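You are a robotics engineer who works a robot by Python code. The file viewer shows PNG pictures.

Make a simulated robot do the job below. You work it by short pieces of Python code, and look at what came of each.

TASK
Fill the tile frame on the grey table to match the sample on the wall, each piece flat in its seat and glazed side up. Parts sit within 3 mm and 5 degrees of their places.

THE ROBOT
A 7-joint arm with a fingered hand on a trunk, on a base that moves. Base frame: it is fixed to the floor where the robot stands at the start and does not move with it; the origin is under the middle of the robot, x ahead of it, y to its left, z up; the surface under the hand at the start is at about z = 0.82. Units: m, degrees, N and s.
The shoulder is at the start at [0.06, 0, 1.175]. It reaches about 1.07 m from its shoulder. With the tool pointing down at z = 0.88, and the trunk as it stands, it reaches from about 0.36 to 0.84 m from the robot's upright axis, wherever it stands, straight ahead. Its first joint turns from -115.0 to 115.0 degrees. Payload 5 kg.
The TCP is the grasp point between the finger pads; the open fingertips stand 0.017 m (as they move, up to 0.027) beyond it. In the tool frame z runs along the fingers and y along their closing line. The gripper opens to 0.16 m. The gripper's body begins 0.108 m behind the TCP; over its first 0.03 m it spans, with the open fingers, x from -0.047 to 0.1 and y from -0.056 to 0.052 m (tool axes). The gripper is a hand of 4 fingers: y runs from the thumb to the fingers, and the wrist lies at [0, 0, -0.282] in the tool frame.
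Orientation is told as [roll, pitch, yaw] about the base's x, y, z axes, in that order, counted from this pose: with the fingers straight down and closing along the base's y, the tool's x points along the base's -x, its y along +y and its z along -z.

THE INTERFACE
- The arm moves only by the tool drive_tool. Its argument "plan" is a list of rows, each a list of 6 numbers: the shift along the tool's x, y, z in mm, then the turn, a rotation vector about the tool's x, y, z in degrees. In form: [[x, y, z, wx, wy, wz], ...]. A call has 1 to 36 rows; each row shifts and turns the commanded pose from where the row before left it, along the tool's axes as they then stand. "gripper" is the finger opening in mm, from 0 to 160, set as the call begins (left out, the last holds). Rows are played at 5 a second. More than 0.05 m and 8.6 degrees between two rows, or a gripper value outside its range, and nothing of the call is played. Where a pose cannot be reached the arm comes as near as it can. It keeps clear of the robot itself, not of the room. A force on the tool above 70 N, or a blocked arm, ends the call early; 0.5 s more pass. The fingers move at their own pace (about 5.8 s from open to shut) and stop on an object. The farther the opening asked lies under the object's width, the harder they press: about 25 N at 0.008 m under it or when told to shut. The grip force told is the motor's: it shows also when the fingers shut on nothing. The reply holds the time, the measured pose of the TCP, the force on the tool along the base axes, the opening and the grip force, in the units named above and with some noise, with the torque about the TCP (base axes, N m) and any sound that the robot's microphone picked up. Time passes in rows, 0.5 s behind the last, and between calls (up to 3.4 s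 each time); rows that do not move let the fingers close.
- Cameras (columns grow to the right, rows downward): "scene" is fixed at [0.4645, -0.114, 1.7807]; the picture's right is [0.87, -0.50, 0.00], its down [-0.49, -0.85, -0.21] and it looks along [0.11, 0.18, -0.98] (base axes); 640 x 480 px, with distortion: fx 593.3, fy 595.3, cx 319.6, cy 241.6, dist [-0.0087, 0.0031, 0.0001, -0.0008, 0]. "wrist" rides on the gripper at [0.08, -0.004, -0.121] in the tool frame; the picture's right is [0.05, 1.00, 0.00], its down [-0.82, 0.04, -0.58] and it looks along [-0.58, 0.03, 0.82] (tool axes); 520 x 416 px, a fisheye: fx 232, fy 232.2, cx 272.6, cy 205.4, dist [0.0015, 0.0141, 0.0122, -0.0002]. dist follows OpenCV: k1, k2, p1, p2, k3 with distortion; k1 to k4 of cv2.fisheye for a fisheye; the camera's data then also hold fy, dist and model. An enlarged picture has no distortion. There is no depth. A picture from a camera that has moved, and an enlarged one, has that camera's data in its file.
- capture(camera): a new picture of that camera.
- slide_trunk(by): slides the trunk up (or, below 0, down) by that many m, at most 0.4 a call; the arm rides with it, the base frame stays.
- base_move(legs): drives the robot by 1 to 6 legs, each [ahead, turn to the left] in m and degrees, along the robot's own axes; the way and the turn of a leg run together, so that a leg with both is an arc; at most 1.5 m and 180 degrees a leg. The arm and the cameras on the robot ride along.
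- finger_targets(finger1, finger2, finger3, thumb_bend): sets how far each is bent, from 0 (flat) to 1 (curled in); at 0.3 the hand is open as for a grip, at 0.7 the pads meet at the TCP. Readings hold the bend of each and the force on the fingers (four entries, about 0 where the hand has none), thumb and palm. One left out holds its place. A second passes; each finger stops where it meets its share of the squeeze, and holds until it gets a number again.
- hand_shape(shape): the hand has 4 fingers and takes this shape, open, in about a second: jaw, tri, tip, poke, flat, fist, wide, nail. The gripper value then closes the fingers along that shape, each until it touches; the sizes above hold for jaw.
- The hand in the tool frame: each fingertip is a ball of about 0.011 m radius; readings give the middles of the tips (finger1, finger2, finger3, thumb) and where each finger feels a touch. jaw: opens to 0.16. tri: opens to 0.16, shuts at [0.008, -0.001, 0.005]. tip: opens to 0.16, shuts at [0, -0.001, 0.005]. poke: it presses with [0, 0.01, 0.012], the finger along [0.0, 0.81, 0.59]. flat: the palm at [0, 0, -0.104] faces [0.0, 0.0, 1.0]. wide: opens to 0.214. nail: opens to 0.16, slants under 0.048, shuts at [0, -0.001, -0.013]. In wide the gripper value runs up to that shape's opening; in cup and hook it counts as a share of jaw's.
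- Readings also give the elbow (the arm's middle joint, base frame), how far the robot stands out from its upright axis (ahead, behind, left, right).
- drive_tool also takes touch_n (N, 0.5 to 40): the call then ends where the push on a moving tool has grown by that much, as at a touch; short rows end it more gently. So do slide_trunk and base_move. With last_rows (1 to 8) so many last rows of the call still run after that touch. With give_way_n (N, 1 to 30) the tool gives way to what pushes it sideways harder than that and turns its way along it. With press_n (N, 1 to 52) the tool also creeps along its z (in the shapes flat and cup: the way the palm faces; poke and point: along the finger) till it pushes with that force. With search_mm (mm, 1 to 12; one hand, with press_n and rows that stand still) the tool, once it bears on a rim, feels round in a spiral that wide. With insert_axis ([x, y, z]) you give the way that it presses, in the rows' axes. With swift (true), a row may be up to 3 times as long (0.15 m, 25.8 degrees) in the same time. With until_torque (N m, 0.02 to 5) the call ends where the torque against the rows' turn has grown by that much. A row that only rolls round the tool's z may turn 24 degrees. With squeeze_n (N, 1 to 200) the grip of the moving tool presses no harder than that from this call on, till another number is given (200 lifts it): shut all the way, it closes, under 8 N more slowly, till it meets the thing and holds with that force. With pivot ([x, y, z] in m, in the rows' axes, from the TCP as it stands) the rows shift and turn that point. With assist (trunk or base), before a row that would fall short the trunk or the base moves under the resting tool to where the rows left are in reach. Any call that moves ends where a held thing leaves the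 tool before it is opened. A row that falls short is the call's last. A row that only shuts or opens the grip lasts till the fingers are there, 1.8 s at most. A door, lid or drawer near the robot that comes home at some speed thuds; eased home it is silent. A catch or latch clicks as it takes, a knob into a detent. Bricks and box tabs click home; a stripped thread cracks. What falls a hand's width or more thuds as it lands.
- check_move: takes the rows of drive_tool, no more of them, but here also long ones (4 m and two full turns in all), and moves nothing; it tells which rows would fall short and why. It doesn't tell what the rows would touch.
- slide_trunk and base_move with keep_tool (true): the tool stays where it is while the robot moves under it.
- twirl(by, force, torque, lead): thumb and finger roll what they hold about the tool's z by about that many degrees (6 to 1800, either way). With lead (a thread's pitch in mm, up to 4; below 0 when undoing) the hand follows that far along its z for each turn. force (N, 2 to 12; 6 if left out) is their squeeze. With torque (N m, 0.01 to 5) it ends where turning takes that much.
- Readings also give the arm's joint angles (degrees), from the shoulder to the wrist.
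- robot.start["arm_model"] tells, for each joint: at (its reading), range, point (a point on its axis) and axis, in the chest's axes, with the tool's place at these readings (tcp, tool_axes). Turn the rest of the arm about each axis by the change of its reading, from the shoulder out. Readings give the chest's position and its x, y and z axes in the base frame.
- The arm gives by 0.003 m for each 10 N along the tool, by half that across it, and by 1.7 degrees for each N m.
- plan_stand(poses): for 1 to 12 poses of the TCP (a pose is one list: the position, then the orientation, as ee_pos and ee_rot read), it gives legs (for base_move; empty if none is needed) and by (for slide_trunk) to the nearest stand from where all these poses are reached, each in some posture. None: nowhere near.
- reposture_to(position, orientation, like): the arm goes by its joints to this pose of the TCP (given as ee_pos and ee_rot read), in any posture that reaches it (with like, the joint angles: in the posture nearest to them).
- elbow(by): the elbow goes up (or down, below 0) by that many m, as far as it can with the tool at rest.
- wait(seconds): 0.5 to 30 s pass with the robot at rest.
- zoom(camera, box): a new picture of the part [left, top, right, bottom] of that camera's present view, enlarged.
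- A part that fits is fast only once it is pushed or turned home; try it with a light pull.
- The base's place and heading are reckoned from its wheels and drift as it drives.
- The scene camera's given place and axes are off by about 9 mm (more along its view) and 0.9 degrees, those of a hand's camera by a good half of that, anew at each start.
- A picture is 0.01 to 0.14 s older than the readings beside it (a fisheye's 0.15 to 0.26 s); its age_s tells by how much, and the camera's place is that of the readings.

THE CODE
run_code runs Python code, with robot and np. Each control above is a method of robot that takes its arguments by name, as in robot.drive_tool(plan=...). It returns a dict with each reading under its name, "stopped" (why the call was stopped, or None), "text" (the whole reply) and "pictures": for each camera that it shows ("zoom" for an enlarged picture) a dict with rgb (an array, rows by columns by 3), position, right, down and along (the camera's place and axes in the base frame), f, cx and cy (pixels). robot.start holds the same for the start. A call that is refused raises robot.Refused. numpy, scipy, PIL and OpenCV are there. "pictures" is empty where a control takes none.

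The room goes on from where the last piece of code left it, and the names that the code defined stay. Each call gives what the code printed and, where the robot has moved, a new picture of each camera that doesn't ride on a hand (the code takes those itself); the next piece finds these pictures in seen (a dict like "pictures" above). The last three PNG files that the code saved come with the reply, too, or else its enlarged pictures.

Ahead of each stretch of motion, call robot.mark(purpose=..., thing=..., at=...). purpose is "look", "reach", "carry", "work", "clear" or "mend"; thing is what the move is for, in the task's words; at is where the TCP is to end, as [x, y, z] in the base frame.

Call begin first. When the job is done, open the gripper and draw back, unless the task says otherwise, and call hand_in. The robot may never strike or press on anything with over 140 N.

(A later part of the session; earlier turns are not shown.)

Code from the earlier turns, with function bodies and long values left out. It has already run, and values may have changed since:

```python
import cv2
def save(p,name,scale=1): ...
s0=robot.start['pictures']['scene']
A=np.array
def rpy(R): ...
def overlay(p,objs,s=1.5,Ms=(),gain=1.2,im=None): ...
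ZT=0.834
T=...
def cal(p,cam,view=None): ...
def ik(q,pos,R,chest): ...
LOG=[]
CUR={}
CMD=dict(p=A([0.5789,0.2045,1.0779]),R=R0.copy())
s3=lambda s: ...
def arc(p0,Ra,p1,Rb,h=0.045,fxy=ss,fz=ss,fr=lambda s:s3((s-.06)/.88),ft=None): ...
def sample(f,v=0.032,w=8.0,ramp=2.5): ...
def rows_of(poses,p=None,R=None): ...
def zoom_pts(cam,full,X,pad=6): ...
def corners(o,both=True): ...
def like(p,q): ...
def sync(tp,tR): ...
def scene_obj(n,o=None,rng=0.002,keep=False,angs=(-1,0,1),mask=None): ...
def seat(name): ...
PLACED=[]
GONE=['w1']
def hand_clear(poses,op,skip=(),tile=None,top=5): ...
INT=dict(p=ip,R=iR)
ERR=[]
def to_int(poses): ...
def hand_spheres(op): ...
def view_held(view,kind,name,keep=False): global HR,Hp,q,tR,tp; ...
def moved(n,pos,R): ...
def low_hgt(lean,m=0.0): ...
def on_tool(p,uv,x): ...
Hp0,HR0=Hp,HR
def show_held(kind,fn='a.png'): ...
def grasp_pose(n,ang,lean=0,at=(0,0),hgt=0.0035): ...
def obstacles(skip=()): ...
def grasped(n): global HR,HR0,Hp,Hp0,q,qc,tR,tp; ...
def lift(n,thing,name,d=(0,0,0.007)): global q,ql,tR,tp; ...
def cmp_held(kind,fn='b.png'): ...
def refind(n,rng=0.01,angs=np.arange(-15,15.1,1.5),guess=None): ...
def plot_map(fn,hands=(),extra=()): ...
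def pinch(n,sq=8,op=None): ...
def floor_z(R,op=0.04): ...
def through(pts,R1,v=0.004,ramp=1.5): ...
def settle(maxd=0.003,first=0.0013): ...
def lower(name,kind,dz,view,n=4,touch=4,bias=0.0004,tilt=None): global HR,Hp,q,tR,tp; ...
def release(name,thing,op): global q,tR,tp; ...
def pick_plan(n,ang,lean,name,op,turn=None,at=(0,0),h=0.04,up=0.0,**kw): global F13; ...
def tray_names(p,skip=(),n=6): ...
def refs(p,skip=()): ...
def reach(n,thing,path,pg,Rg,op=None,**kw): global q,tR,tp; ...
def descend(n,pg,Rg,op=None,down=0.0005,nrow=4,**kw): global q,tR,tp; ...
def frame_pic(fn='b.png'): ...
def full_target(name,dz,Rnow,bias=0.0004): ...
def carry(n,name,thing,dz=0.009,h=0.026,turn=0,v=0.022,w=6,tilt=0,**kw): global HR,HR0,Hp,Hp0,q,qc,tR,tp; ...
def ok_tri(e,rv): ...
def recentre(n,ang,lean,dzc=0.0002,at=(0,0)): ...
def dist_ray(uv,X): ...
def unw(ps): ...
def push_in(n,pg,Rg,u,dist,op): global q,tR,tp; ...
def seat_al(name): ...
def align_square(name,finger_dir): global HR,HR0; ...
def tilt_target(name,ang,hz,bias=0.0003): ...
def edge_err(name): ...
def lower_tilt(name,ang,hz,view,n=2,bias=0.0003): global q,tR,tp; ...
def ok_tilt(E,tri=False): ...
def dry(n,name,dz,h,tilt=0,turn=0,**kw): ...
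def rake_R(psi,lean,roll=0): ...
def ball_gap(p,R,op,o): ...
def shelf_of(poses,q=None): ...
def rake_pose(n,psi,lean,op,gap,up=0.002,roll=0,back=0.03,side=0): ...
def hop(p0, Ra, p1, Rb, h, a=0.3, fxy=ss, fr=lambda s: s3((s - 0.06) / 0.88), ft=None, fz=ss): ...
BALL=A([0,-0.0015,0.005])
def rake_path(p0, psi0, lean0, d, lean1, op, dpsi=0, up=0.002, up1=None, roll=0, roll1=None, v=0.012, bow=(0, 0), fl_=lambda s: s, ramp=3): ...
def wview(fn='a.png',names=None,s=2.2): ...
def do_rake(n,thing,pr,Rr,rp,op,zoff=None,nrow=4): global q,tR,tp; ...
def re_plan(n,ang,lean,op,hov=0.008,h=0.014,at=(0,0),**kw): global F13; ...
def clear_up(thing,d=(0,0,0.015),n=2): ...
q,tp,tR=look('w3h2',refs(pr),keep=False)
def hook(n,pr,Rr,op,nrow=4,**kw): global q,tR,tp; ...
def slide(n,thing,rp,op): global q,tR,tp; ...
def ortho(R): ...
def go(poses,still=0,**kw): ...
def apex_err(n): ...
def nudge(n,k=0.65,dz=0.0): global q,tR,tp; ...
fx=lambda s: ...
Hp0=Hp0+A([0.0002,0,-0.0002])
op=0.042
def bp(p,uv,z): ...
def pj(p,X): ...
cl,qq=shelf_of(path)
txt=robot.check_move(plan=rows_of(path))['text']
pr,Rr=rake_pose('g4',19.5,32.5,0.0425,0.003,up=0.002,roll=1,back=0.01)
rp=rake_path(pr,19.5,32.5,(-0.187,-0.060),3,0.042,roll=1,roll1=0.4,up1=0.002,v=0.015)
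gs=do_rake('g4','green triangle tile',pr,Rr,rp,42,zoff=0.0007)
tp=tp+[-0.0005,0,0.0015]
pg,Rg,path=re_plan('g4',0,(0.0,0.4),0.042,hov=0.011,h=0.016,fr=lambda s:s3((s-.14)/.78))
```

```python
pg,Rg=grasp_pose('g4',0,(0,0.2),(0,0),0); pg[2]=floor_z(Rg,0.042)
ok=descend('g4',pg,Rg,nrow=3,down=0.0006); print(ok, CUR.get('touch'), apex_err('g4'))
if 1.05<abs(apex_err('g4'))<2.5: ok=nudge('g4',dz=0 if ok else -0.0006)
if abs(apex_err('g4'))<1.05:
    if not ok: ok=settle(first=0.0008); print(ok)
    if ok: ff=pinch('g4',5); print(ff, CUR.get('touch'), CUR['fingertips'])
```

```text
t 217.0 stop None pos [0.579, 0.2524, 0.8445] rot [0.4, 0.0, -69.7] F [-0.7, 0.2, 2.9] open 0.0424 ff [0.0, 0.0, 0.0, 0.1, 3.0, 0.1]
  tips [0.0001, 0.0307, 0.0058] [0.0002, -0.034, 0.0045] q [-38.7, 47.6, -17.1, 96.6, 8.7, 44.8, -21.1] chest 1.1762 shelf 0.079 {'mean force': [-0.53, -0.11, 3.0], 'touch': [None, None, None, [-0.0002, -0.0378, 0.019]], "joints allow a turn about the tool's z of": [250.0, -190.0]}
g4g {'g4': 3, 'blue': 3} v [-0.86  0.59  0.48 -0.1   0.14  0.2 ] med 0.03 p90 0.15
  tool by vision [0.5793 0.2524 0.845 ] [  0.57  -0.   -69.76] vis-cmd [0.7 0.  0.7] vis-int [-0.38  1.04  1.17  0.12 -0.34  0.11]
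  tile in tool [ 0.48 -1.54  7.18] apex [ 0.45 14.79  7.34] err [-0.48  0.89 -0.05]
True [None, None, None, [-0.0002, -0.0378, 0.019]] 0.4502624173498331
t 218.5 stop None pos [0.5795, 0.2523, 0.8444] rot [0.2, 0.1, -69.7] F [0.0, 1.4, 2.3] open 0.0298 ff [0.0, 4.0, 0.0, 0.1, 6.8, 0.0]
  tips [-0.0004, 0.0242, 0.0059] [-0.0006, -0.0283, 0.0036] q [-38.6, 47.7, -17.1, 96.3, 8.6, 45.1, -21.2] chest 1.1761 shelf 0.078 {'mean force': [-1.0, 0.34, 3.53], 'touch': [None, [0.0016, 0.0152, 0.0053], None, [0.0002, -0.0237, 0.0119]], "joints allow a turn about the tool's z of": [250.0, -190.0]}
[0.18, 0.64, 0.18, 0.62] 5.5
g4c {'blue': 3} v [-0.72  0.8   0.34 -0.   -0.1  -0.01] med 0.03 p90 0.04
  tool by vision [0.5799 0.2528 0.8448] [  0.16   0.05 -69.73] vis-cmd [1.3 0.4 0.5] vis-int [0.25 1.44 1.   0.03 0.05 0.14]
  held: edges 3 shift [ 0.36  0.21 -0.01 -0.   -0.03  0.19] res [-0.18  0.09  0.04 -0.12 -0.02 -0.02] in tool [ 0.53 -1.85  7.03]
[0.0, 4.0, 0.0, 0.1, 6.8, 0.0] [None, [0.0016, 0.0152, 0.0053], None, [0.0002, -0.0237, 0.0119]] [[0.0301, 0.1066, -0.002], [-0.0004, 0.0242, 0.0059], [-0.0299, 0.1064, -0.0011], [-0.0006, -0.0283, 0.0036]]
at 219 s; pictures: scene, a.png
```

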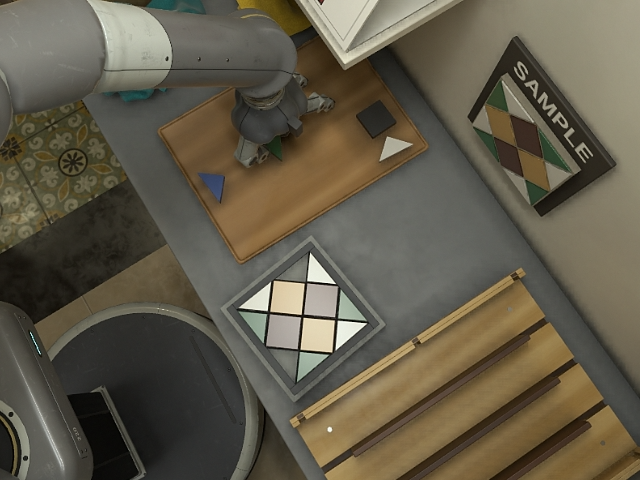

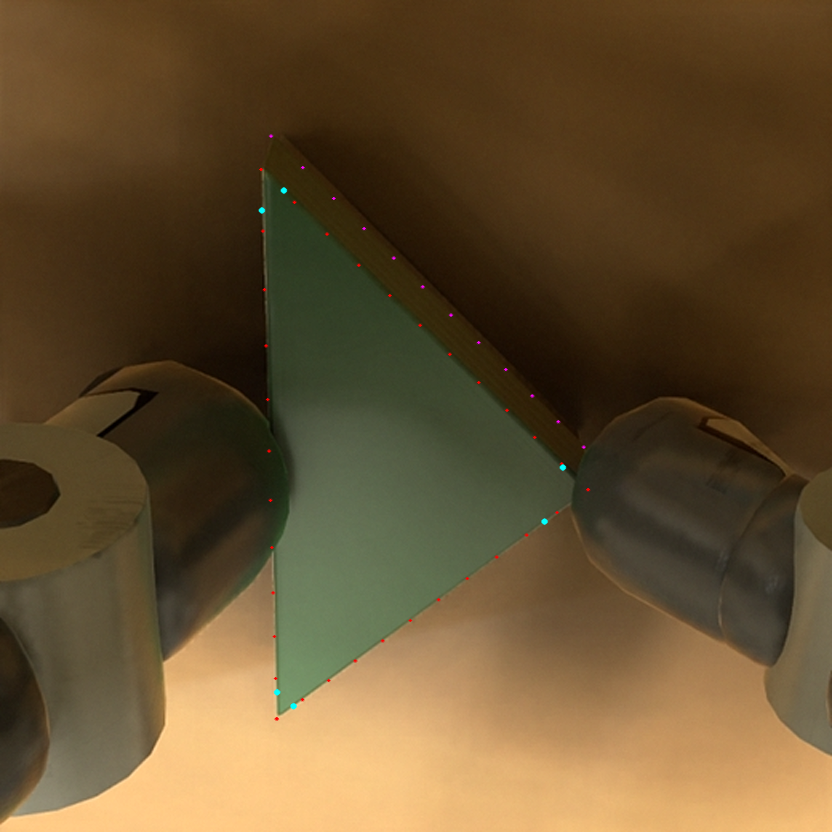

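```python
lift('g4','green triangle tile','Wn',d=(0,0,0.009)); print(Hp0*1000, CUR.get('touch'),CUR['fingertips'])
F13=(0.098,0.004); Hp,HR=Hp0,HR0; OFFS=A([0.0005,0.0018,0.0003])
print([(v,e.round(1).tolist()[:3]) for v,e,_ in ERR if v in ('Wsv','Nwv','Nev','Wv','Swv','Sv','Esv')])
for tl in (9,11):
    c=dry('g4','Wn',0.009,0.028,tl,fxy=fx)
    p1,R1=tilt_target('Wn',tl,0.006); hand_clear([(p1,R1)],0.029); hand_clear([(p1,R1)],0.039)
```

```text
t 219.7 stop None pos [0.5801, 0.2516, 0.8527] rot [0.4, 0.0, -69.7] F [-0.8, 0.9, -0.2] open 0.0298 ff [0.0, 3.9, 0.0, 0.0, 3.9, 0.0]
  tips [-0.0004, 0.0242, 0.0059] [-0.0006, -0.0283, 0.0036] q [-38.8, 46.7, -17.3, 96.8, 8.2, 45.6, -21.1] chest 1.1761 shelf 0.075 {'mean force': [0.21, 0.32, 0.13], 'touch': [None, [0.0003, 0.0155, 0.0052], None, [-0.0001, -0.0185, 0.0069]], "joints allow a turn about the tool's z of": [250.0, -190.0]}
[0.22, 0.64, 0.23, 0.62]
g4l {'blue': 3} v [-0.14  0.39  0.45 -0.03 -0.06  0.  ] med 0.02 p90 0.03
  tool by vision [0.5793 0.252  0.8523] [  0.31   0.1  -69.75] vis-cmd [-0.6 -0.8 -1.5] vis-int [-0.39  0.61 -0.48  0.14 -0.07  0.12]
  held: edges 3 shift [-0.1  -0.2  -0.47 -0.89 -1.55  0.18] res [-0.07  0.05  0.02 -0.04  0.01 -0.02] in tool [ 0.32 -1.95  7.51]
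[ 0.5269 -1.8526  7.0336] [None, [0.0003, 0.0155, 0.0052], None, [-0.0001, -0.0185, 0.0069]] [[0.0303, 0.1008, 0.0021], [-0.0004, 0.0242, 0.0059], [-0.0301, 0.0998, 0.0025], [-0.0006, -0.0283, 0.0036]]
[('Swv', [1.1, 1.5, 0.9]), ('Nwv', [0.0, 2.0, -0.4]), ('Nev', [0.7, 3.7, 0.5]), ('Wv', [1.4, 1.5, -0.3])]
target [0.5052 0.0374 0.8671] [   9.1    0.1 -170.2]
22 shelf [0.072 0.071 0.073 0.078 0.082 0.087 0.092 0.097 0.102 0.107] [-51.  44. -48. 122.  33.  38.  45.]
  clear: Nw 18.3(tile@16), W 18.6(tile@16), frame 21.0(tile@16), Ws 21.2(tile@16), N 21.2(f2n@16)
  clear: frame 2.5(thn@2), Nw 4.0(tile@2), W 4.0(tile@2), N 4.1(f2n@2), Ws 10.1(tile@2)
  clear: frame -0.5(thn@0), N 1.8(f2n@0), W 2.0(f2n@0), Nw 2.7(f2n@0), E 14.2(f13@0)
  clear: frame 1.3(th@0), N 1.6(f2n@0), W 5.5(f2n@0), Nw 6.2(f2@0), E 14.2(f13@0)
target [0.5051 0.0381 0.8676] [  11.1    0.1 -170.2]
22 shelf [0.072 0.071 0.073 0.078 0.083 0.087 0.092 0.097 0.102 0.107] [-54.  45. -49. 122.  32.  38.  47.]
  clear: W 18.7(tile@16), Nw 18.8(tile@16), frame 20.9(tile@16), Ws 21.3(tile@16), N 22.6(f2n@16)
  clear: frame 2.0(thn@2), Nw 4.0(tile@2), W 4.0(tile@2), N 5.6(f2n@2), Ws 10.1(tile@2)
  clear: frame -1.0(thn@0), W 2.8(f2n@0), N 2.9(f2n@0), Nw 3.3(f2n@0), E 18.1(f13@0)
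  clear: frame 0.8(th@0), N 3.2(f2n@0), W 6.0(f2n@0), Nw 6.7(f2n@0), E 18.1(f13@0)
at 220 s; pictures: scene, b.png
```

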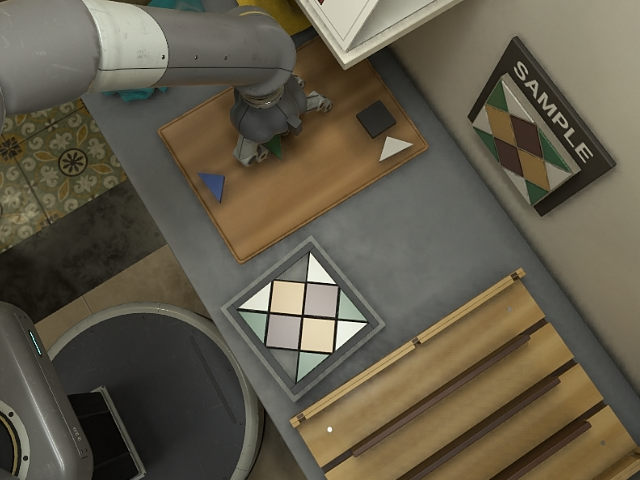

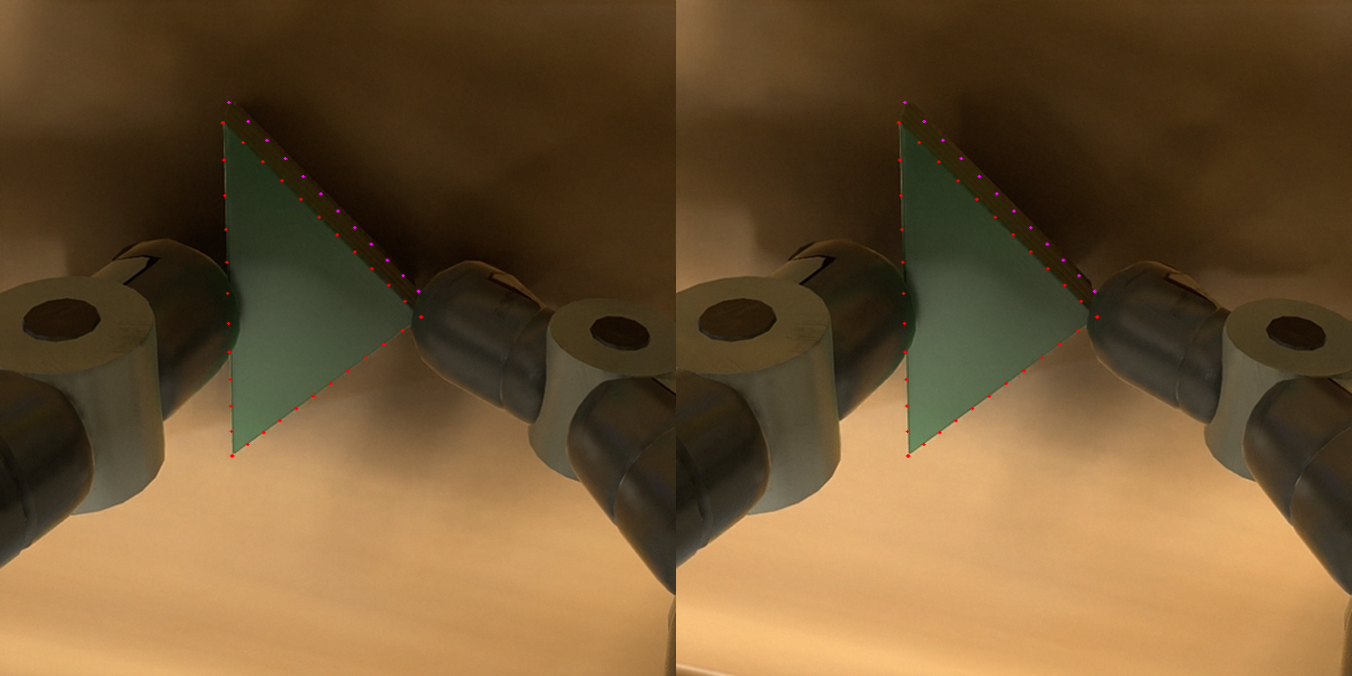

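```python
carry('g4','Wn','green triangle tile',dz=0.0095,h=0.026,tilt=8,fxy=fx)
```

```text
22 rows; shelf min 0.071 end 0.173 q [-50.  43. -47. 122.  34.  38.  44.]
  clear: frame 3.2(thn@19), N 3.9(f2n@19), Nw 4.0(tile@19), W 4.0(tile@19), Ws 10.1(tile@19)
t 224.8 stop None pos [0.5041, 0.0363, 0.8663] rot [8.2, 0.2, -170.0] F [0.6, 0.1, -0.1] open 0.0298 ff [0.1, 4.0, 0.1, 0.0, 3.9, 0.1]
  tips [-0.0004, 0.0242, 0.0059] [-0.0006, -0.0283, 0.0036] q [-50.8, 43.7, -47.8, 122.5, 34.7, 38.5, 42.6] chest 1.1766 shelf 0.174 {'mean force': [0.28, -0.18, -0.42], 'touch': [None, [0.0017, 0.0147, 0.0062], None, [0.0005, -0.0182, 0.0069]], "joints allow a turn about the tool's z of": [170.0, -300.0]}
[0.22, 0.64, 0.23, 0.62] [[0.0311, 0.1008, 0.0016], [-0.0004, 0.0242, 0.0059], [-0.0301, 0.0998, 0.0025], [-0.0006, -0.0283, 0.0036]]
g4p114 {'F': 6} v [ 0.11  0.62  0.2  -0.01  0.04 -0.03] med 0.05 p90 0.08
  tool by vision [0.5055 0.0371 0.8668] [   8.22    0.22 -170.04] vis-cmd [ 0.3  0.  -0.4] vis-int [ 0.79  1.84 -0.15 -0.05 -0.17  0.19]
  held: edges 3 shift [ 0.06  0.55  0.53 -0.41 -0.21 -0.12] res [0.06 0.05 0.1  0.04 0.   0.11] in tool [ 1.08 -1.79  6.5 ]
  vs seat Wn [-1.51  0.32 11.21] deg [ 0.17 -8.08  0.18]
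  bottom corners vs seat [[0.0, 0.4, 13.6], [0.2, 0.3, 9.1], [0.4, 0.3, 8.9]]
at 225 s; pictures: scene, a.png, b.png
```

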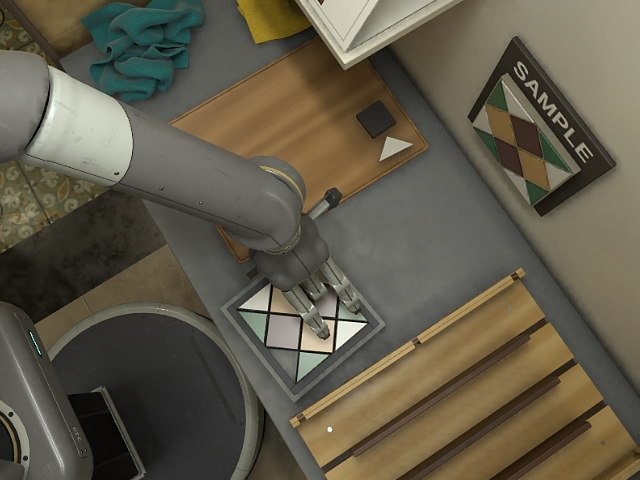

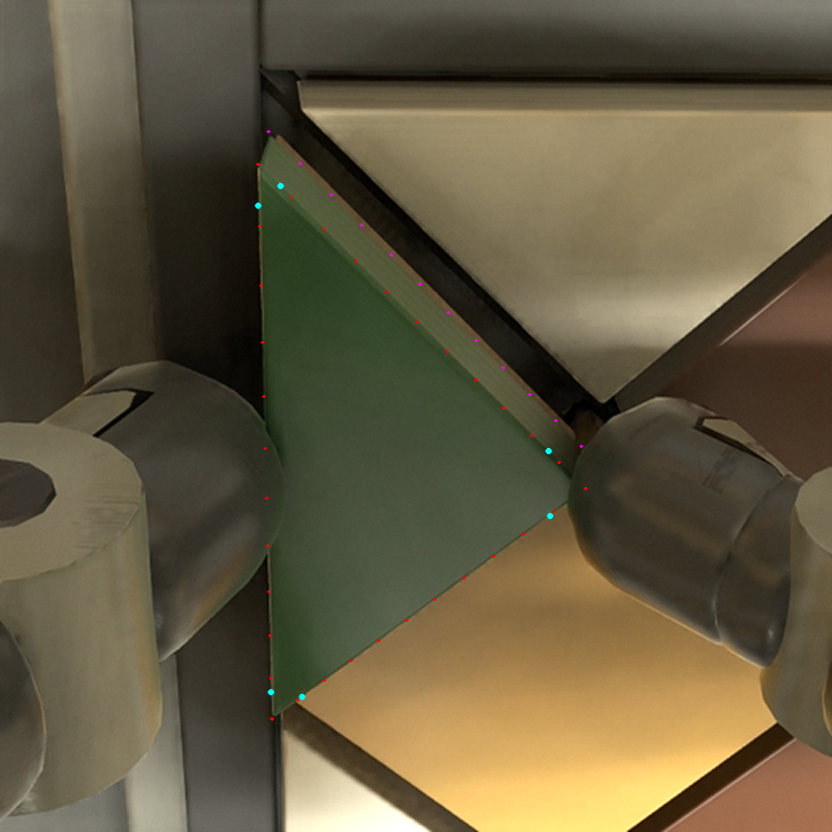

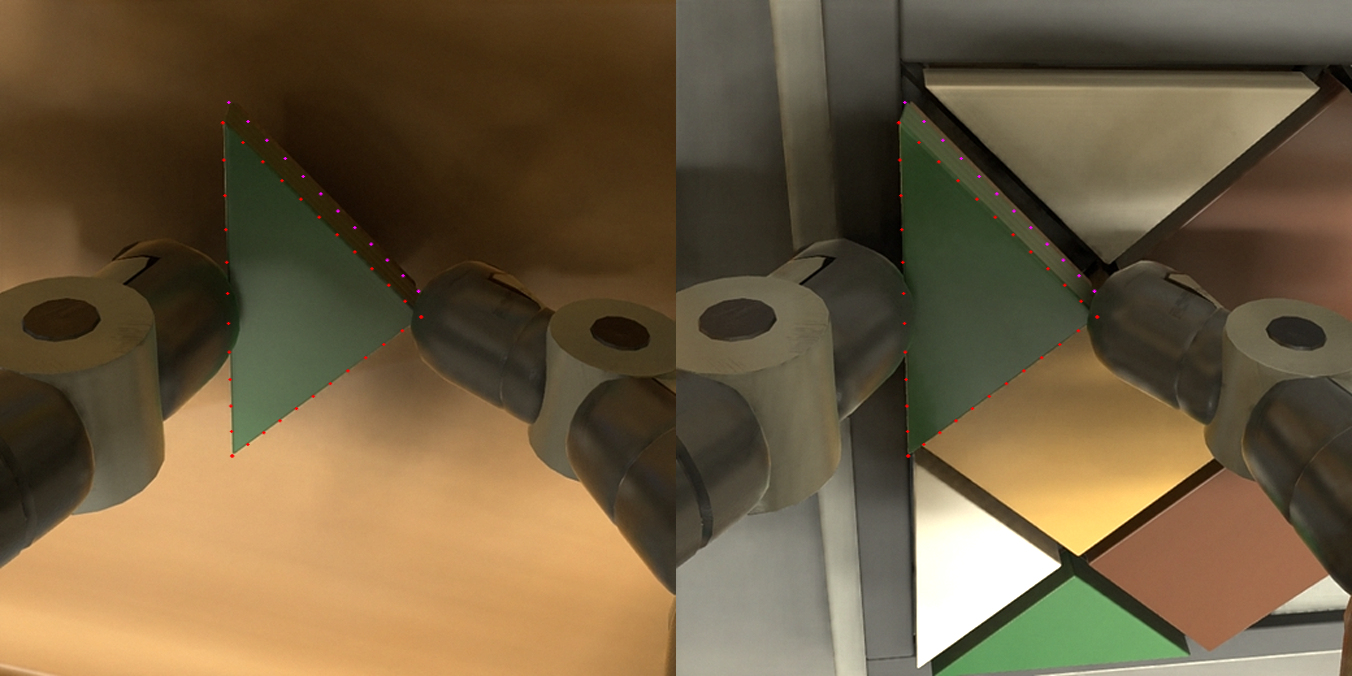

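```python
def seat_pic(name,fn='b.png'):
    p=like(zoom_pts('wrist',q,corners(('T',*seat(name))),pad=25),q); save(overlay(p,[('T' if len(n)==2 else 'S',*seat(n)) for n in PLACED],1.8,gain=1.5),fn)
E=lower_tilt('Wn',8,0.0067,'g4q',bias=0.0005)
if ok_tilt(E,True): release('Wn','green triangle tile',39); seat_pic('Wn')
```

```text
correction [-0.16 -0.15 -2.35] 0
  clear: frame 0.4(thn@1), N 1.7(f2n@1), W 2.2(f2n@1), Nw 2.8(f2n@1), E 13.0(f13@1)
t 226.0 stop None pos [0.5054, 0.0352, 0.8654] rot [8.2, 0.2, -170.0] F [-0.6, -0.5, -0.8] open 0.0298 ff [0.1, 4.0, 0.1, 0.1, 3.9, 0.0]
  tips [-0.0004, 0.0242, 0.0059] [-0.0006, -0.0283, 0.0036] q [-50.5, 43.8, -47.6, 122.5, 35.0, 38.2, 42.5] chest 1.1766 shelf 0.175 {'mean force': [0.09, -0.11, -0.63], 'touch': [None, [0.0007, 0.0145, 0.0055], None, [-0.0004, -0.018, 0.0068]], "joints allow a turn about the tool's z of": [170.0, -300.0]}
g4q {'F': 6} v [ 0.28  0.71  0.91 -0.01 -0.07  0.03] med 0.04 p90 0.11
  tool by vision [0.5054 0.0367 0.8653] [   8.21    0.31 -170.  ] vis-cmd [ 0.  -0.2  0.8] vis-int [ 0.84  1.68  0.68 -0.03 -0.26  0.22]
  bottom corners vs seat [[0.3, 0.3, 12.1], [0.5, 0.2, 7.7], [0.7, 0.2, 7.4]]
t 227.5 stop None pos [0.5056, 0.0358, 0.8643] rot [8.2, 0.2, -170.0] F [-0.5, 0.3, 0.3] open 0.0387 ff [0.0, 0.1, 0.0, 0.0, 0.0, 0.1]
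  tips [0.0007, 0.03, 0.0053] [0.0002, -0.0323, 0.0036] q [-50.4, 43.9, -47.4, 122.5, 35.2, 38.1, 42.5] chest 1.1766 shelf 0.175 {'mean force': [-0.18, -0.33, -0.46], "joints allow a turn about the tool's z of": [170.0, -300.0]}
Wnv {'F': 6} v [-0.26  1.   -0.25 -0.11  0.06 -0.  ] med 0.02 p90 0.05
  tool by vision [0.5054 0.0368 0.8637] [   8.3     0.16 -170.  ] vis-cmd [ 0.  -0.1 -0.8] vis-int [ 0.81  1.77 -0.94 -0.15 -0.13  0.23]
  held: edges 2 shift [ 1.52  1.62 -0.5  -0.01  0.04  0.23] res [ 0.  0. -0.  0.] in tool [ 1.98 -0.28 15.92]
  vs seat Wn [ 1.52  1.62 -0.5 ] deg [-0.01  0.04  0.23]
at 228 s; pictures: scene, a.png, b.png
```

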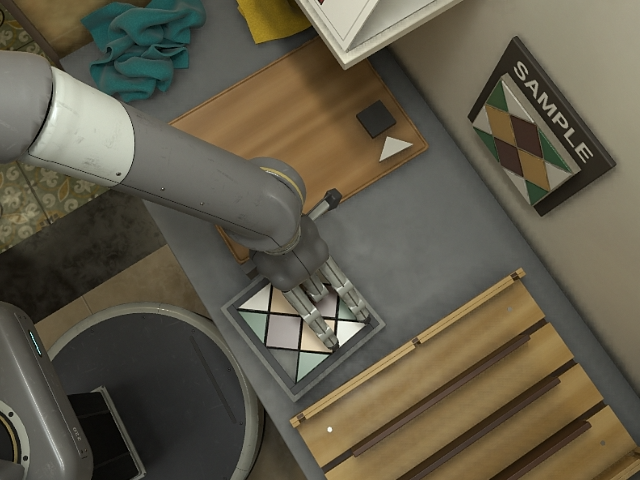

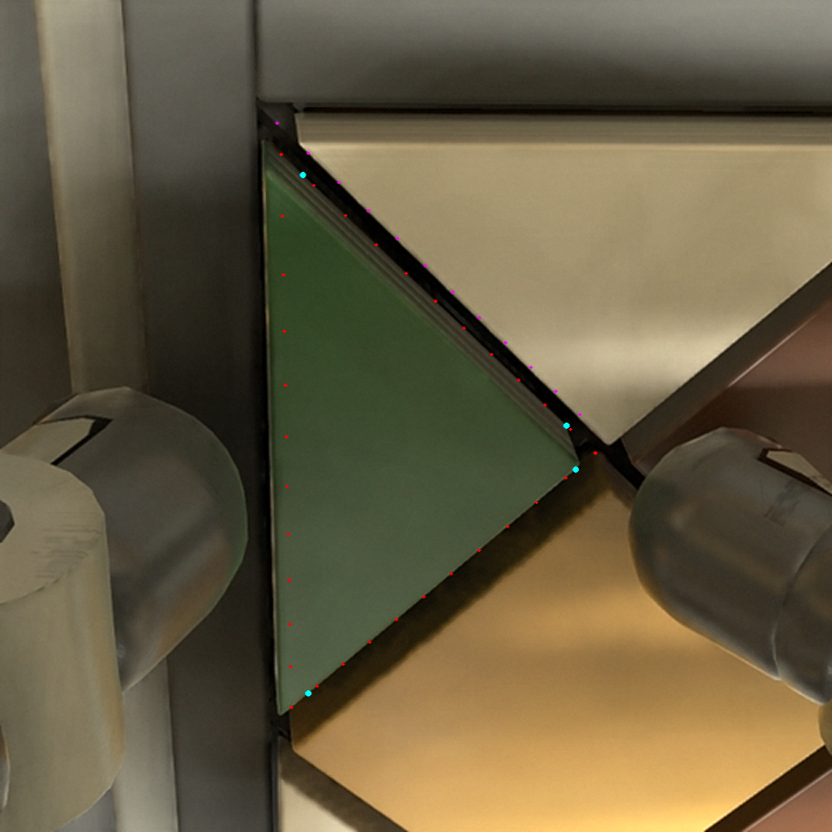

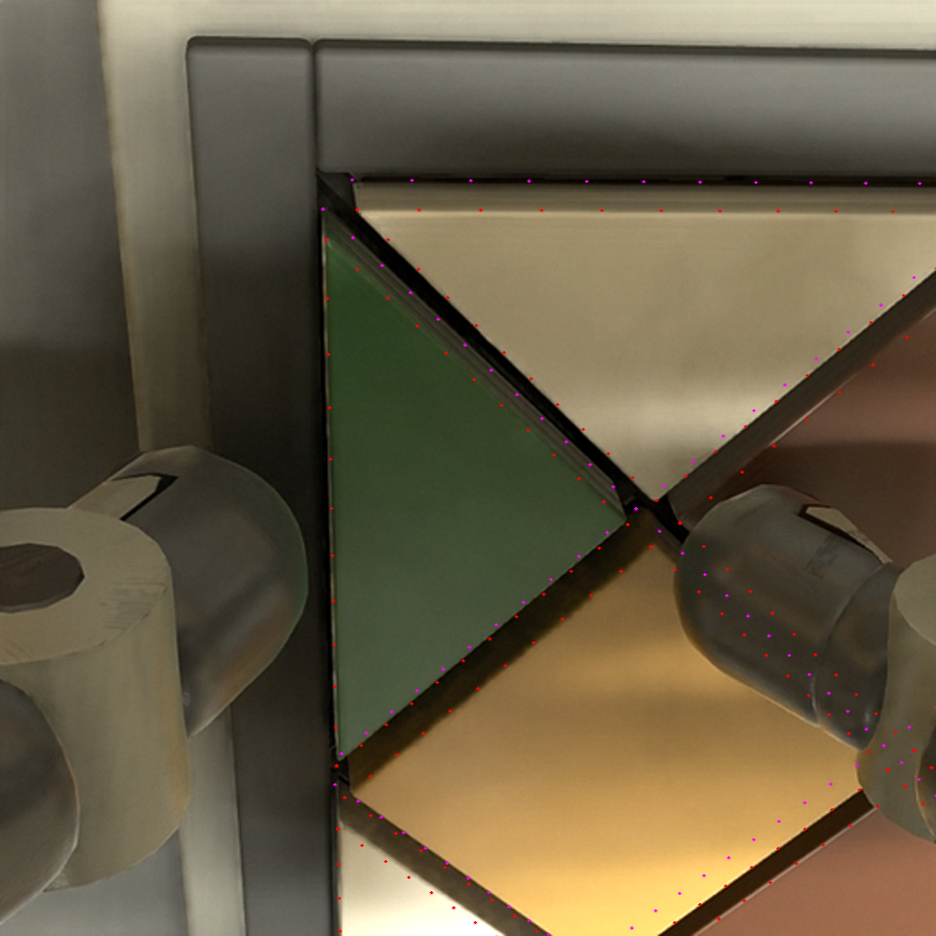

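```python
F13=(0.124,-0.0135); print(CUR['fingertips']); O=obstacles(); print(corners(T['w4'],False),corners(T['black'],False),O['rimR'])
p=cal(zoom_pts('scene',cal(s0,'scene'),np.r_[corners(T['w4']),corners(T['black']),[[0.805,0.11,0.826],[0.68,0.11,0.826]]],pad=3),'scene'); im=overlay(p,[T['w4'],T['black']],1.8,gain=1.2); im=np.ascontiguousarray(im)
P=O['rimR'][0]
for a,b in zip(P,np.roll(P,1,0)):
    for s in np.linspace(0,1,80): X=a+(b-a)*s; cv2.circle(im,tuple(int(v) for v in (pj(p,[X[0],X[1],0.8285])+.5)*1.8),1,(0,255,255),-1)
save(im,'b.png')
p0=INT['p']+[0,0,0.014]
for op,psi,lean in ((0.014,-12,29),(0.014,-18,30),(0.016,-18,31)):
    pr,Rr=rake_pose('w4',psi,lean,op,0.0015,up=0.0052,roll=-0.5,back=0.012,side=-0.005)
    path=sample(hop(p0,INT['R'],pr+[0,0,0.012],rake_R(psi,lean+2,0),0.016,a=0.3,fxy=lambda s:s3(s)**1.6,fr=lambda s:s3(s/.93),ft=lambda s:s3(s/.93)**1.5)); cl,qq=shelf_of(path); c2,q2=shelf_of([(pr,Rr)]*2,qq)
    print(op,psi,lean,pr,len(path),cl[-6:],c2,q2.round(0),ball_gap(pr,Rr,op,T['w4']),[(nm,(Rr@A(c)+pr).round(4).tolist()) for nm,c,rr in hand_spheres(op) if nm in('f2','th','thn')]); hand_clear([(pr,Rr)],op,top=6); hand_clear(path,op,top=8)
plot_map('a.png',[(pr,Rr,op)])
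```

```text
[[0.0292, 0.125, -0.0143], [0.0007, 0.03, 0.0053], [-0.0295, 0.1244, -0.0145], [0.0002, -0.0323, 0.0036]]
[[0.7482 0.1659 0.8378]
 [0.7144 0.1344 0.8378]
 [0.7798 0.1322 0.8378]] [[0.7719 0.2295 0.8378]
 [0.723  0.2252 0.8378]
 [0.7272 0.1763 0.8378]
 [0.7762 0.1805 0.8378]] (array([[0.4279, 0.098 , 0.    ],
       [0.8035, 0.1157, 0.    ],
       [0.8033, 0.1197, 0.    ],
       [0.4277, 0.102 , 0.    ]]), np.float64(0.8299998812293392))
0.014 -12 29 [0.7618 0.1425 0.8513] 24 [0.096 0.089 0.083 0.077 0.069 0.065] [0.064 0.064] [-29.  53. -17.  92. -15.  15. -50.] [0.0015 0.0015] [('f2', [0.7682, 0.1585, 0.8459]), ('th', [0.7596, 0.1225, 0.848]), ('thn', [0.7588, 0.1176, 0.831]), ('thn', [0.7725, 0.1148, 0.8388])]
  clear: rimR 1.0(thn@0), w4 1.5(f2@0), tray 5.2(thn@0), black 11.7(f2@0), wall 16.9(f13@0), rimF 19.1(f2n@0)
  clear: w4 7.5(f2n@21), rimR 12.9(thn@23), Wn 13.6(thn@0), black 16.8(f2n2@23), Nw 16.8(thn@9), tray 17.1(thn@23), wall 17.9(f13@23), W 18.8(f2n@0)
0.014 -18 30 [0.7611 0.1423 0.8512] 23 [0.096 0.091 0.085 0.079 0.072 0.068] [0.067 0.067] [-34.  54. -22.  91. -14.  17. -43.] [0.0015 0.0015] [('f2', [0.7692, 0.1575, 0.8459]), ('th', [0.7568, 0.1226, 0.8479]), ('thn', [0.7558, 0.1177, 0.831]), ('thn', [0.769, 0.1135, 0.839])]
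  clear: rimR 1.0(thn@0), w4 1.5(f2@0), tray 5.2(thn@0), wall 6.4(f13@0), black 12.8(f2@0), rimF 16.3(f13@0)
  clear: wall 7.3(f13@22), w4 7.5(f2n@21), rimR 12.9(thn@22), Wn 13.7(thn@0), Nw 16.1(thn@9), tray 17.1(thn@22), black 17.8(f2n2@22), W 18.9(f2n@0)
0.016 -18 31 [0.7589 0.1433 0.8512] 23 [0.101 0.096 0.091 0.085 0.078 0.074] [0.073 0.073] [-35.  54. -23.  92. -14.  15. -41.] [0.0015 0.0015] [('f2', [0.7673, 0.1594, 0.8459]), ('th', [0.7543, 0.1227, 0.8479]), ('thn', [0.7536, 0.1177, 0.831]), ('thn', [0.7667, 0.1135, 0.8392])]
  clear: rimR 1.1(thn@0), w4 1.5(f2@0), tray 5.2(thn@0), wall 9.0(f13@0), black 10.8(f2@0), rimF 17.7(f13@0)
  clear: w4 7.6(f2n@21), wall 10.0(f13@22), rimR 12.9(thn@22), Wn 13.9(thn@0), Nw 15.7(thn@9), black 16.2(f2n2@22), tray 17.1(thn@22), W 19.0(f2n@0)
at 228 s; pictures: b.png, a.png
```

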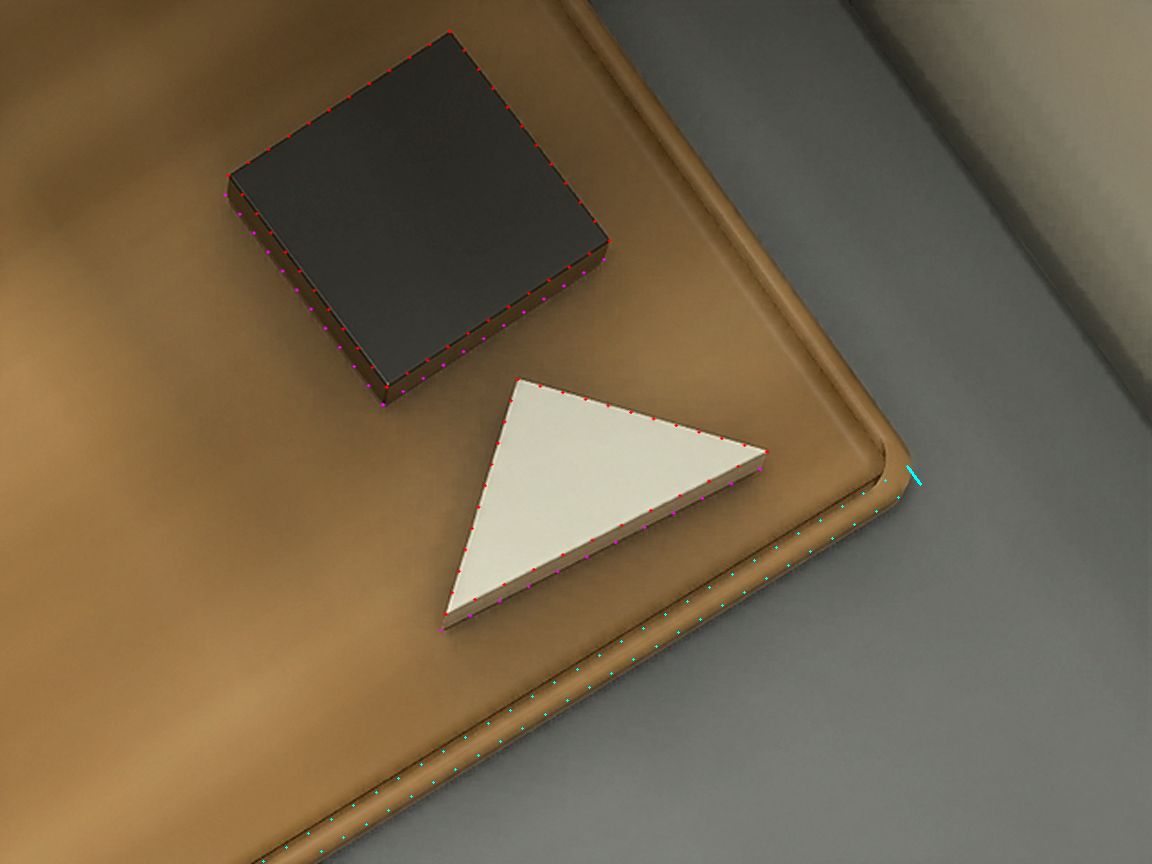

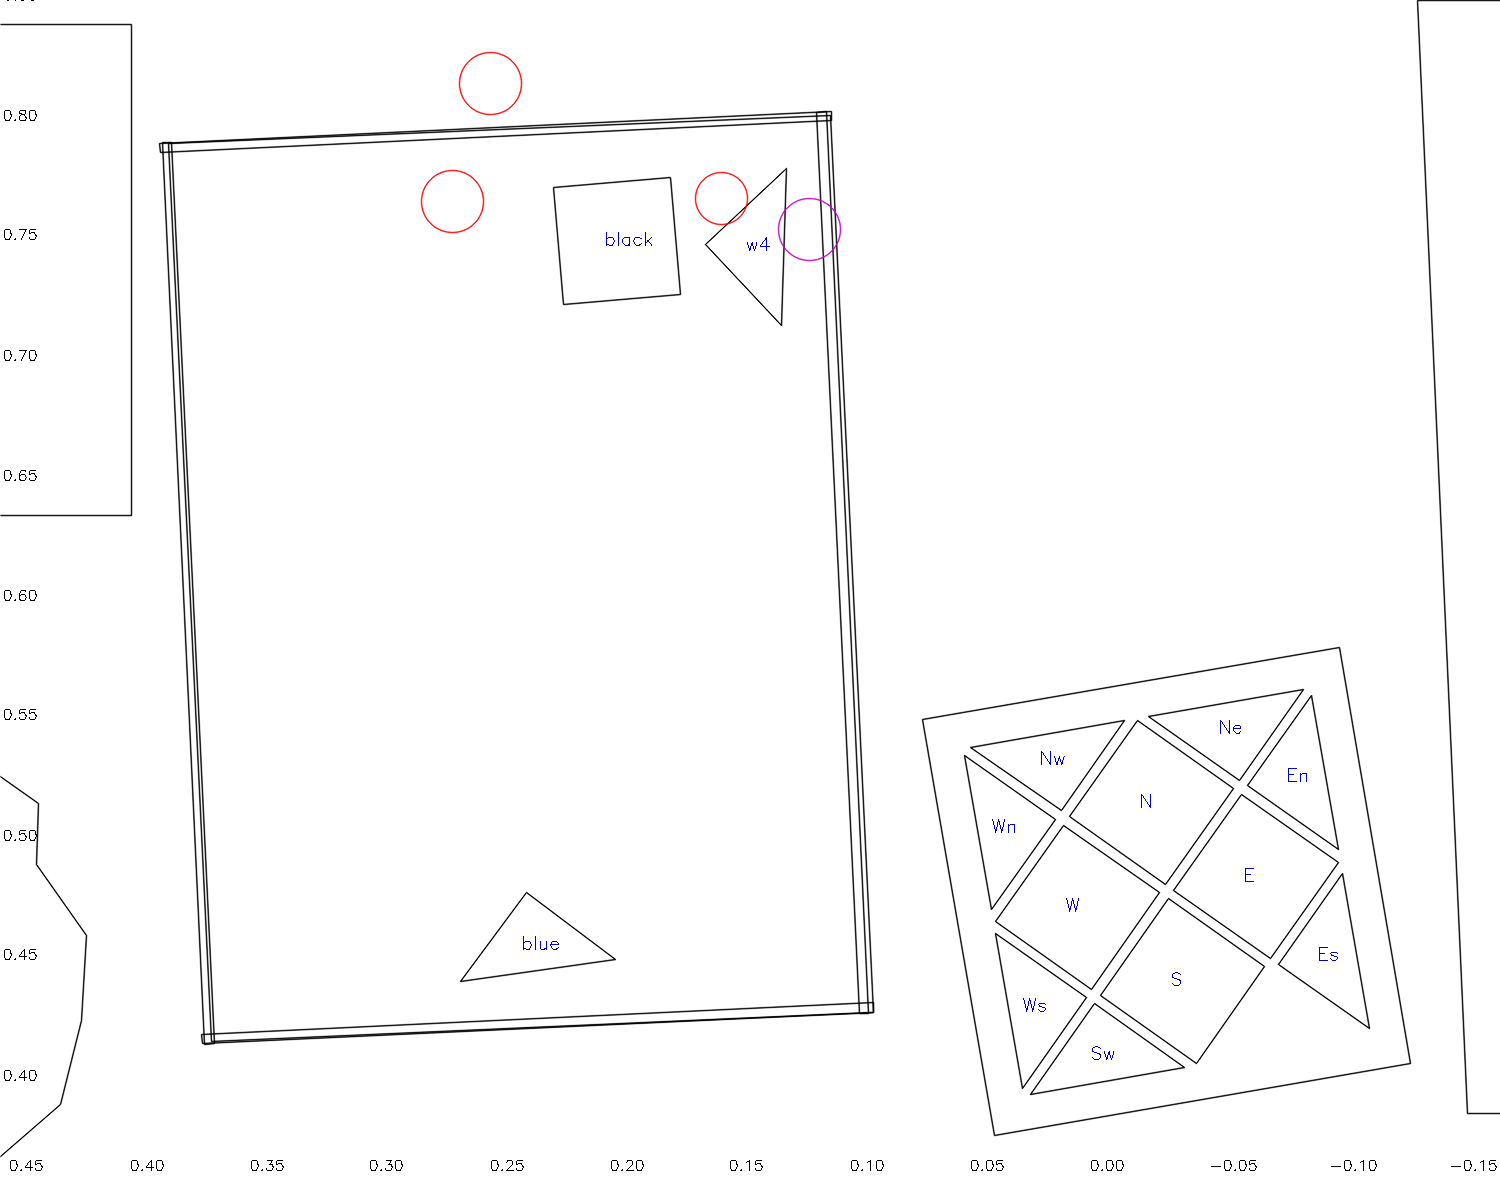

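```python
print('wall foot',bp(p,A([1000,205])/1.8,0.82),bp(p,A([850,10])/1.8,0.82))
op=0.014; PSI,LN=-14,31; pr,Rr=rake_pose('w4',PSI,LN,op,0.0015,up=0.0048,roll=-0.5,back=0.012,side=-0.005)
def w4_reach(p0): return sample(hop(p0,INT['R'],pr+[0,0,0.012],rake_R(PSI,LN+2,0),0.018,a=0.33,fxy=lambda s:s3(s)**1.6,fr=lambda s:s3(s/.93),ft=lambda s:s3(s/.93)**1.5))
path=w4_reach(INT['p']+[0,0,0.014]); cl,qq=shelf_of(path); print(cl); hand_clear(path,op,top=8); hand_clear([(pr,Rr)],op,top=6)
def w4_rake(p0,up0):
    b0=p0+rake_R(PSI,LN,-0.5)@BALL; L=0.168
    def f(s):
        d=s*L; R=rake_R(PSI-4*s,LN+(3-LN)*s,-0.5+0.9*s); y=0.0038*(1-(1-min(1,d/0.018))**2)+0.016*s3((d-0.03)/(L-0.0))
        return A([*(b0[:2]+[-d,y]-(R@BALL)[:2]),floor_z(R,op)+up0+(0.0022-up0)*s3((d-0.008)/0.02)]),R
    d=np.cumsum([2,4,6,8,10,12,14,15,15,15,15,15,14,12,8,3]); return [f(x) for x in d/d[-1]]
rp=w4_rake(pr,0.0048); c2,q2=shelf_of([(pr,Rr)]+rp,qq); print(c2,q2.round(0)); hand_clear(rp,op,['w4'],top=7)
for P in rp[:7]: hand_clear([P],op,['w4'],top=3)
T['tmp']=['T',A([0.583,0.168,ZT]),T['w4'][2]]; GONE.append('tmp'); pg2,Rg2=grasp_pose('tmp',0,(0,0.3),(0,0),0); pg2[2]=floor_z(Rg2,0.041); c,q3=shelf_of([(pg2+[0,0,0.01],Rg2)]*2,q2); print(c,q3.round(0)); del T['tmp']; GONE.remove('tmp')
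Hp,HR=Hp0,HR0; p1,R1=tilt_target('Se',8,0.0095); p2=sample(arc(pg2+[0,0,0.01],Rg2,p1,R1,h=0.026,fxy=fx),v=0.022,w=6,ramp=3); qq=q3; J=[]
for P in p2: qq=ik(qq,*P,A(CUR['chest position'])); J.append(qq[3])
print(p1,rpy(R1),np.round(J),qq.round(0),shelf_of(p2,q3)[0][:6]); F13=(0.098,0.004); hand_clear([(p1,R1)],0.029,top=8); F13=(0.124,-0.0135)
print([(l['t'],l['ee_pos'],l['ee_rot'],l['joint angles'],l['chest position'][2]) for l in LOG if l['joint angles'][3]>138][-2:])
```

```text
wall foot [0.8477 0.1564 0.82  ] [0.8441 0.2028 0.82  ]
[0.173 0.173 0.172 0.171 0.169 0.166 0.163 0.159 0.155 0.151 0.146 0.141 0.136 0.13  0.124 0.118 0.112 0.106 0.1   0.095 0.09  0.084 0.077 0.074]
  clear: w4 7.8(f2n@22), rimR 12.5(thn@23), Wn 13.6(thn@0), wall 14.4(f13@23), tray 16.7(thn@23), black 17.3(f2n2@23), Nw 18.8(f2n@0), W 18.8(f2n@0)
  clear: rimR 0.6(thn@0), w4 1.5(f2@0), tray 4.8(thn@0), black 12.4(f2@0), wall 13.5(f13@0), rimF 18.0(f2n@0)
[0.072 0.072 0.072 0.071 0.071 0.071 0.071 0.07  0.07  0.07  0.071 0.071 0.073 0.074 0.076 0.078 0.078] [-18.  43.  -0. 103. -11.  36. -62.]
  clear: rimR 0.7(thn@0), tray 2.2(thn@4), black 4.4(f2@5), wall 15.2(f13@0), rimF 19.8(f2n@0), frame 58.5(thdip@15), Nw 72.6(thpip@15)
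  clear: rimR 0.7(thn@0), tray 4.8(thn@0), black 11.5(f2@0)
  clear: rimR 2.1(thn@0), tray 4.8(thn@0), black 9.9(f2@0)
  clear: rimR 3.7(thn@0), tray 4.5(thn@0), black 8.2(f2@0)
  clear: tray 3.1(thn@0), rimR 4.6(thn@0), black 6.7(f2@0)
  clear: tray 2.2(thn@0), rimR 4.7(thn2@0), black 5.6(f2@0)
  clear: tray 2.2(thn@0), black 4.4(f2@0), rimR 4.9(thn@0)
  clear: tray 2.2(thn@0), rimR 5.2(thn@0), black 9.0(f2n2@0)
[0.073 0.073] [-13.  43.   6. 102. -17.  41. -76.]
[ 0.4281 -0.0737  0.8673] [  8.1343   0.0567 -80.2302] [102. 104. 106. 110. 113. 115. 118. 121. 123. 126. 128. 130. 132. 134. 136. 137. 139. 140. 140. 140.] [ 14.  24.  -0. 140.  19.  10. -48.] [0.072 0.073 0.082 0.096 0.112 0.129]
  clear: frame 3.2(thn@0), E 3.9(f2n@0), Es 4.0(f2n@0), S 4.4(f2n@0), En 15.8(f13@0), N 15.8(f13@0), Ne 22.9(f13@0), Nw 30.9(f13@0)
[(89.8, [0.4118, 0.0009, 0.8629], [9.3, -2.2, -79.9], [-1.4, 22.6, -0.8, 145.6, -9.6, 2.4, -1.4], 1.1755), (91.2, [0.4118, 0.001, 0.8629], [9.3, -2.2, -79.9], [-1.4, 22.6, -0.8, 145.6, -9.6, 2.5, -1.4], 1.1755)]
at 228 s; pictures: none, as the robot has not moved
```

```python
clear_up('green triangle tile',(0,0,0.013))
sync(INT['p']+A([-0.0018,0.0008,0.0]),INT['R']); path=w4_reach(CMD['p']); cl,qq=shelf_of(path); assert cl.min()>0.068; hand_clear(path,op,top=7)
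txt=robot.check_move(plan=rows_of(path))['text']; print(txt); assert txt.startswith('every row is in reach')
reach('w4','white triangle tile',path,pr,Rr,op=14); frame_pic(); scene_obj('Wn',('T',*seat('Wn'))); wview()
```

```text
t 228.4 stop None pos [0.5052, 0.035, 0.8779] rot [8.2, 0.2, -170.0] F [0.1, -0.1, 0.7] open 0.0387 ff [0.0, 0.1, 0.1, 0.0, 0.0, 0.0]
  tips [0.0007, 0.03, 0.0053] [0.0002, -0.0323, 0.0036] q [-51.7, 42.5, -49.2, 122.7, 33.0, 39.6, 43.1] chest 1.1765 shelf 0.174 {"joints allow a turn about the tool's z of": [180.0, -290.0]}
  clear: w4 7.8(f2n@22), rimR 12.5(thn@23), Wn 13.1(thn@0), wall 14.4(f13@23), tray 16.7(thn@23), black 17.3(f2n2@23), Nw 17.8(f2n@0)
every row is in reach
fingertips at the last pose, as now bent (base frame): [[0.762, 0.27, 0.858], [0.775, 0.17, 0.857], [0.811, 0.257, 0.891], [0.759, 0.11, 0.859]]
t 233.8 stop None pos [0.7654, 0.1404, 0.8626] rot [-0.2, -32.9, -14.0] F [0.2, -1.0, -0.8] open 0.0136 ff [0.0, 0.0, 0.0, 0.1, 0.0, 0.0]
  tips [0.0001, 0.0168, 0.0061] [0.0, -0.0199, 0.0044] q [-34.2, 52.6, -22.4, 94.0, -17.0, 10.8, -40.6] chest 1.1765 shelf 0.071 {'mean force': [0.3, -0.13, -0.09], "joints allow a turn about the tool's z of": [290.0, -170.0]}
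w4h118 {'w4': 3, 'black': 4} v [ 0.36  0.03 -3.4   0.25 -0.    0.18] med 0.08 p90 0.21
  tool by vision [0.7631 0.1422 0.863 ] [ -0.15 -32.57 -14.15] vis-cmd [0.9 0.2 0.2] vis-int [-0.93  0.97  0.2  -0.01  0.45 -0.23]
  hover error mm [ 0.9  0.2 12.2]
  scene Wn 3 d mm [ 1.03 -0.53  0.  ] dyaw 0.14
at 234 s; pictures: scene, b.png, a.png
```

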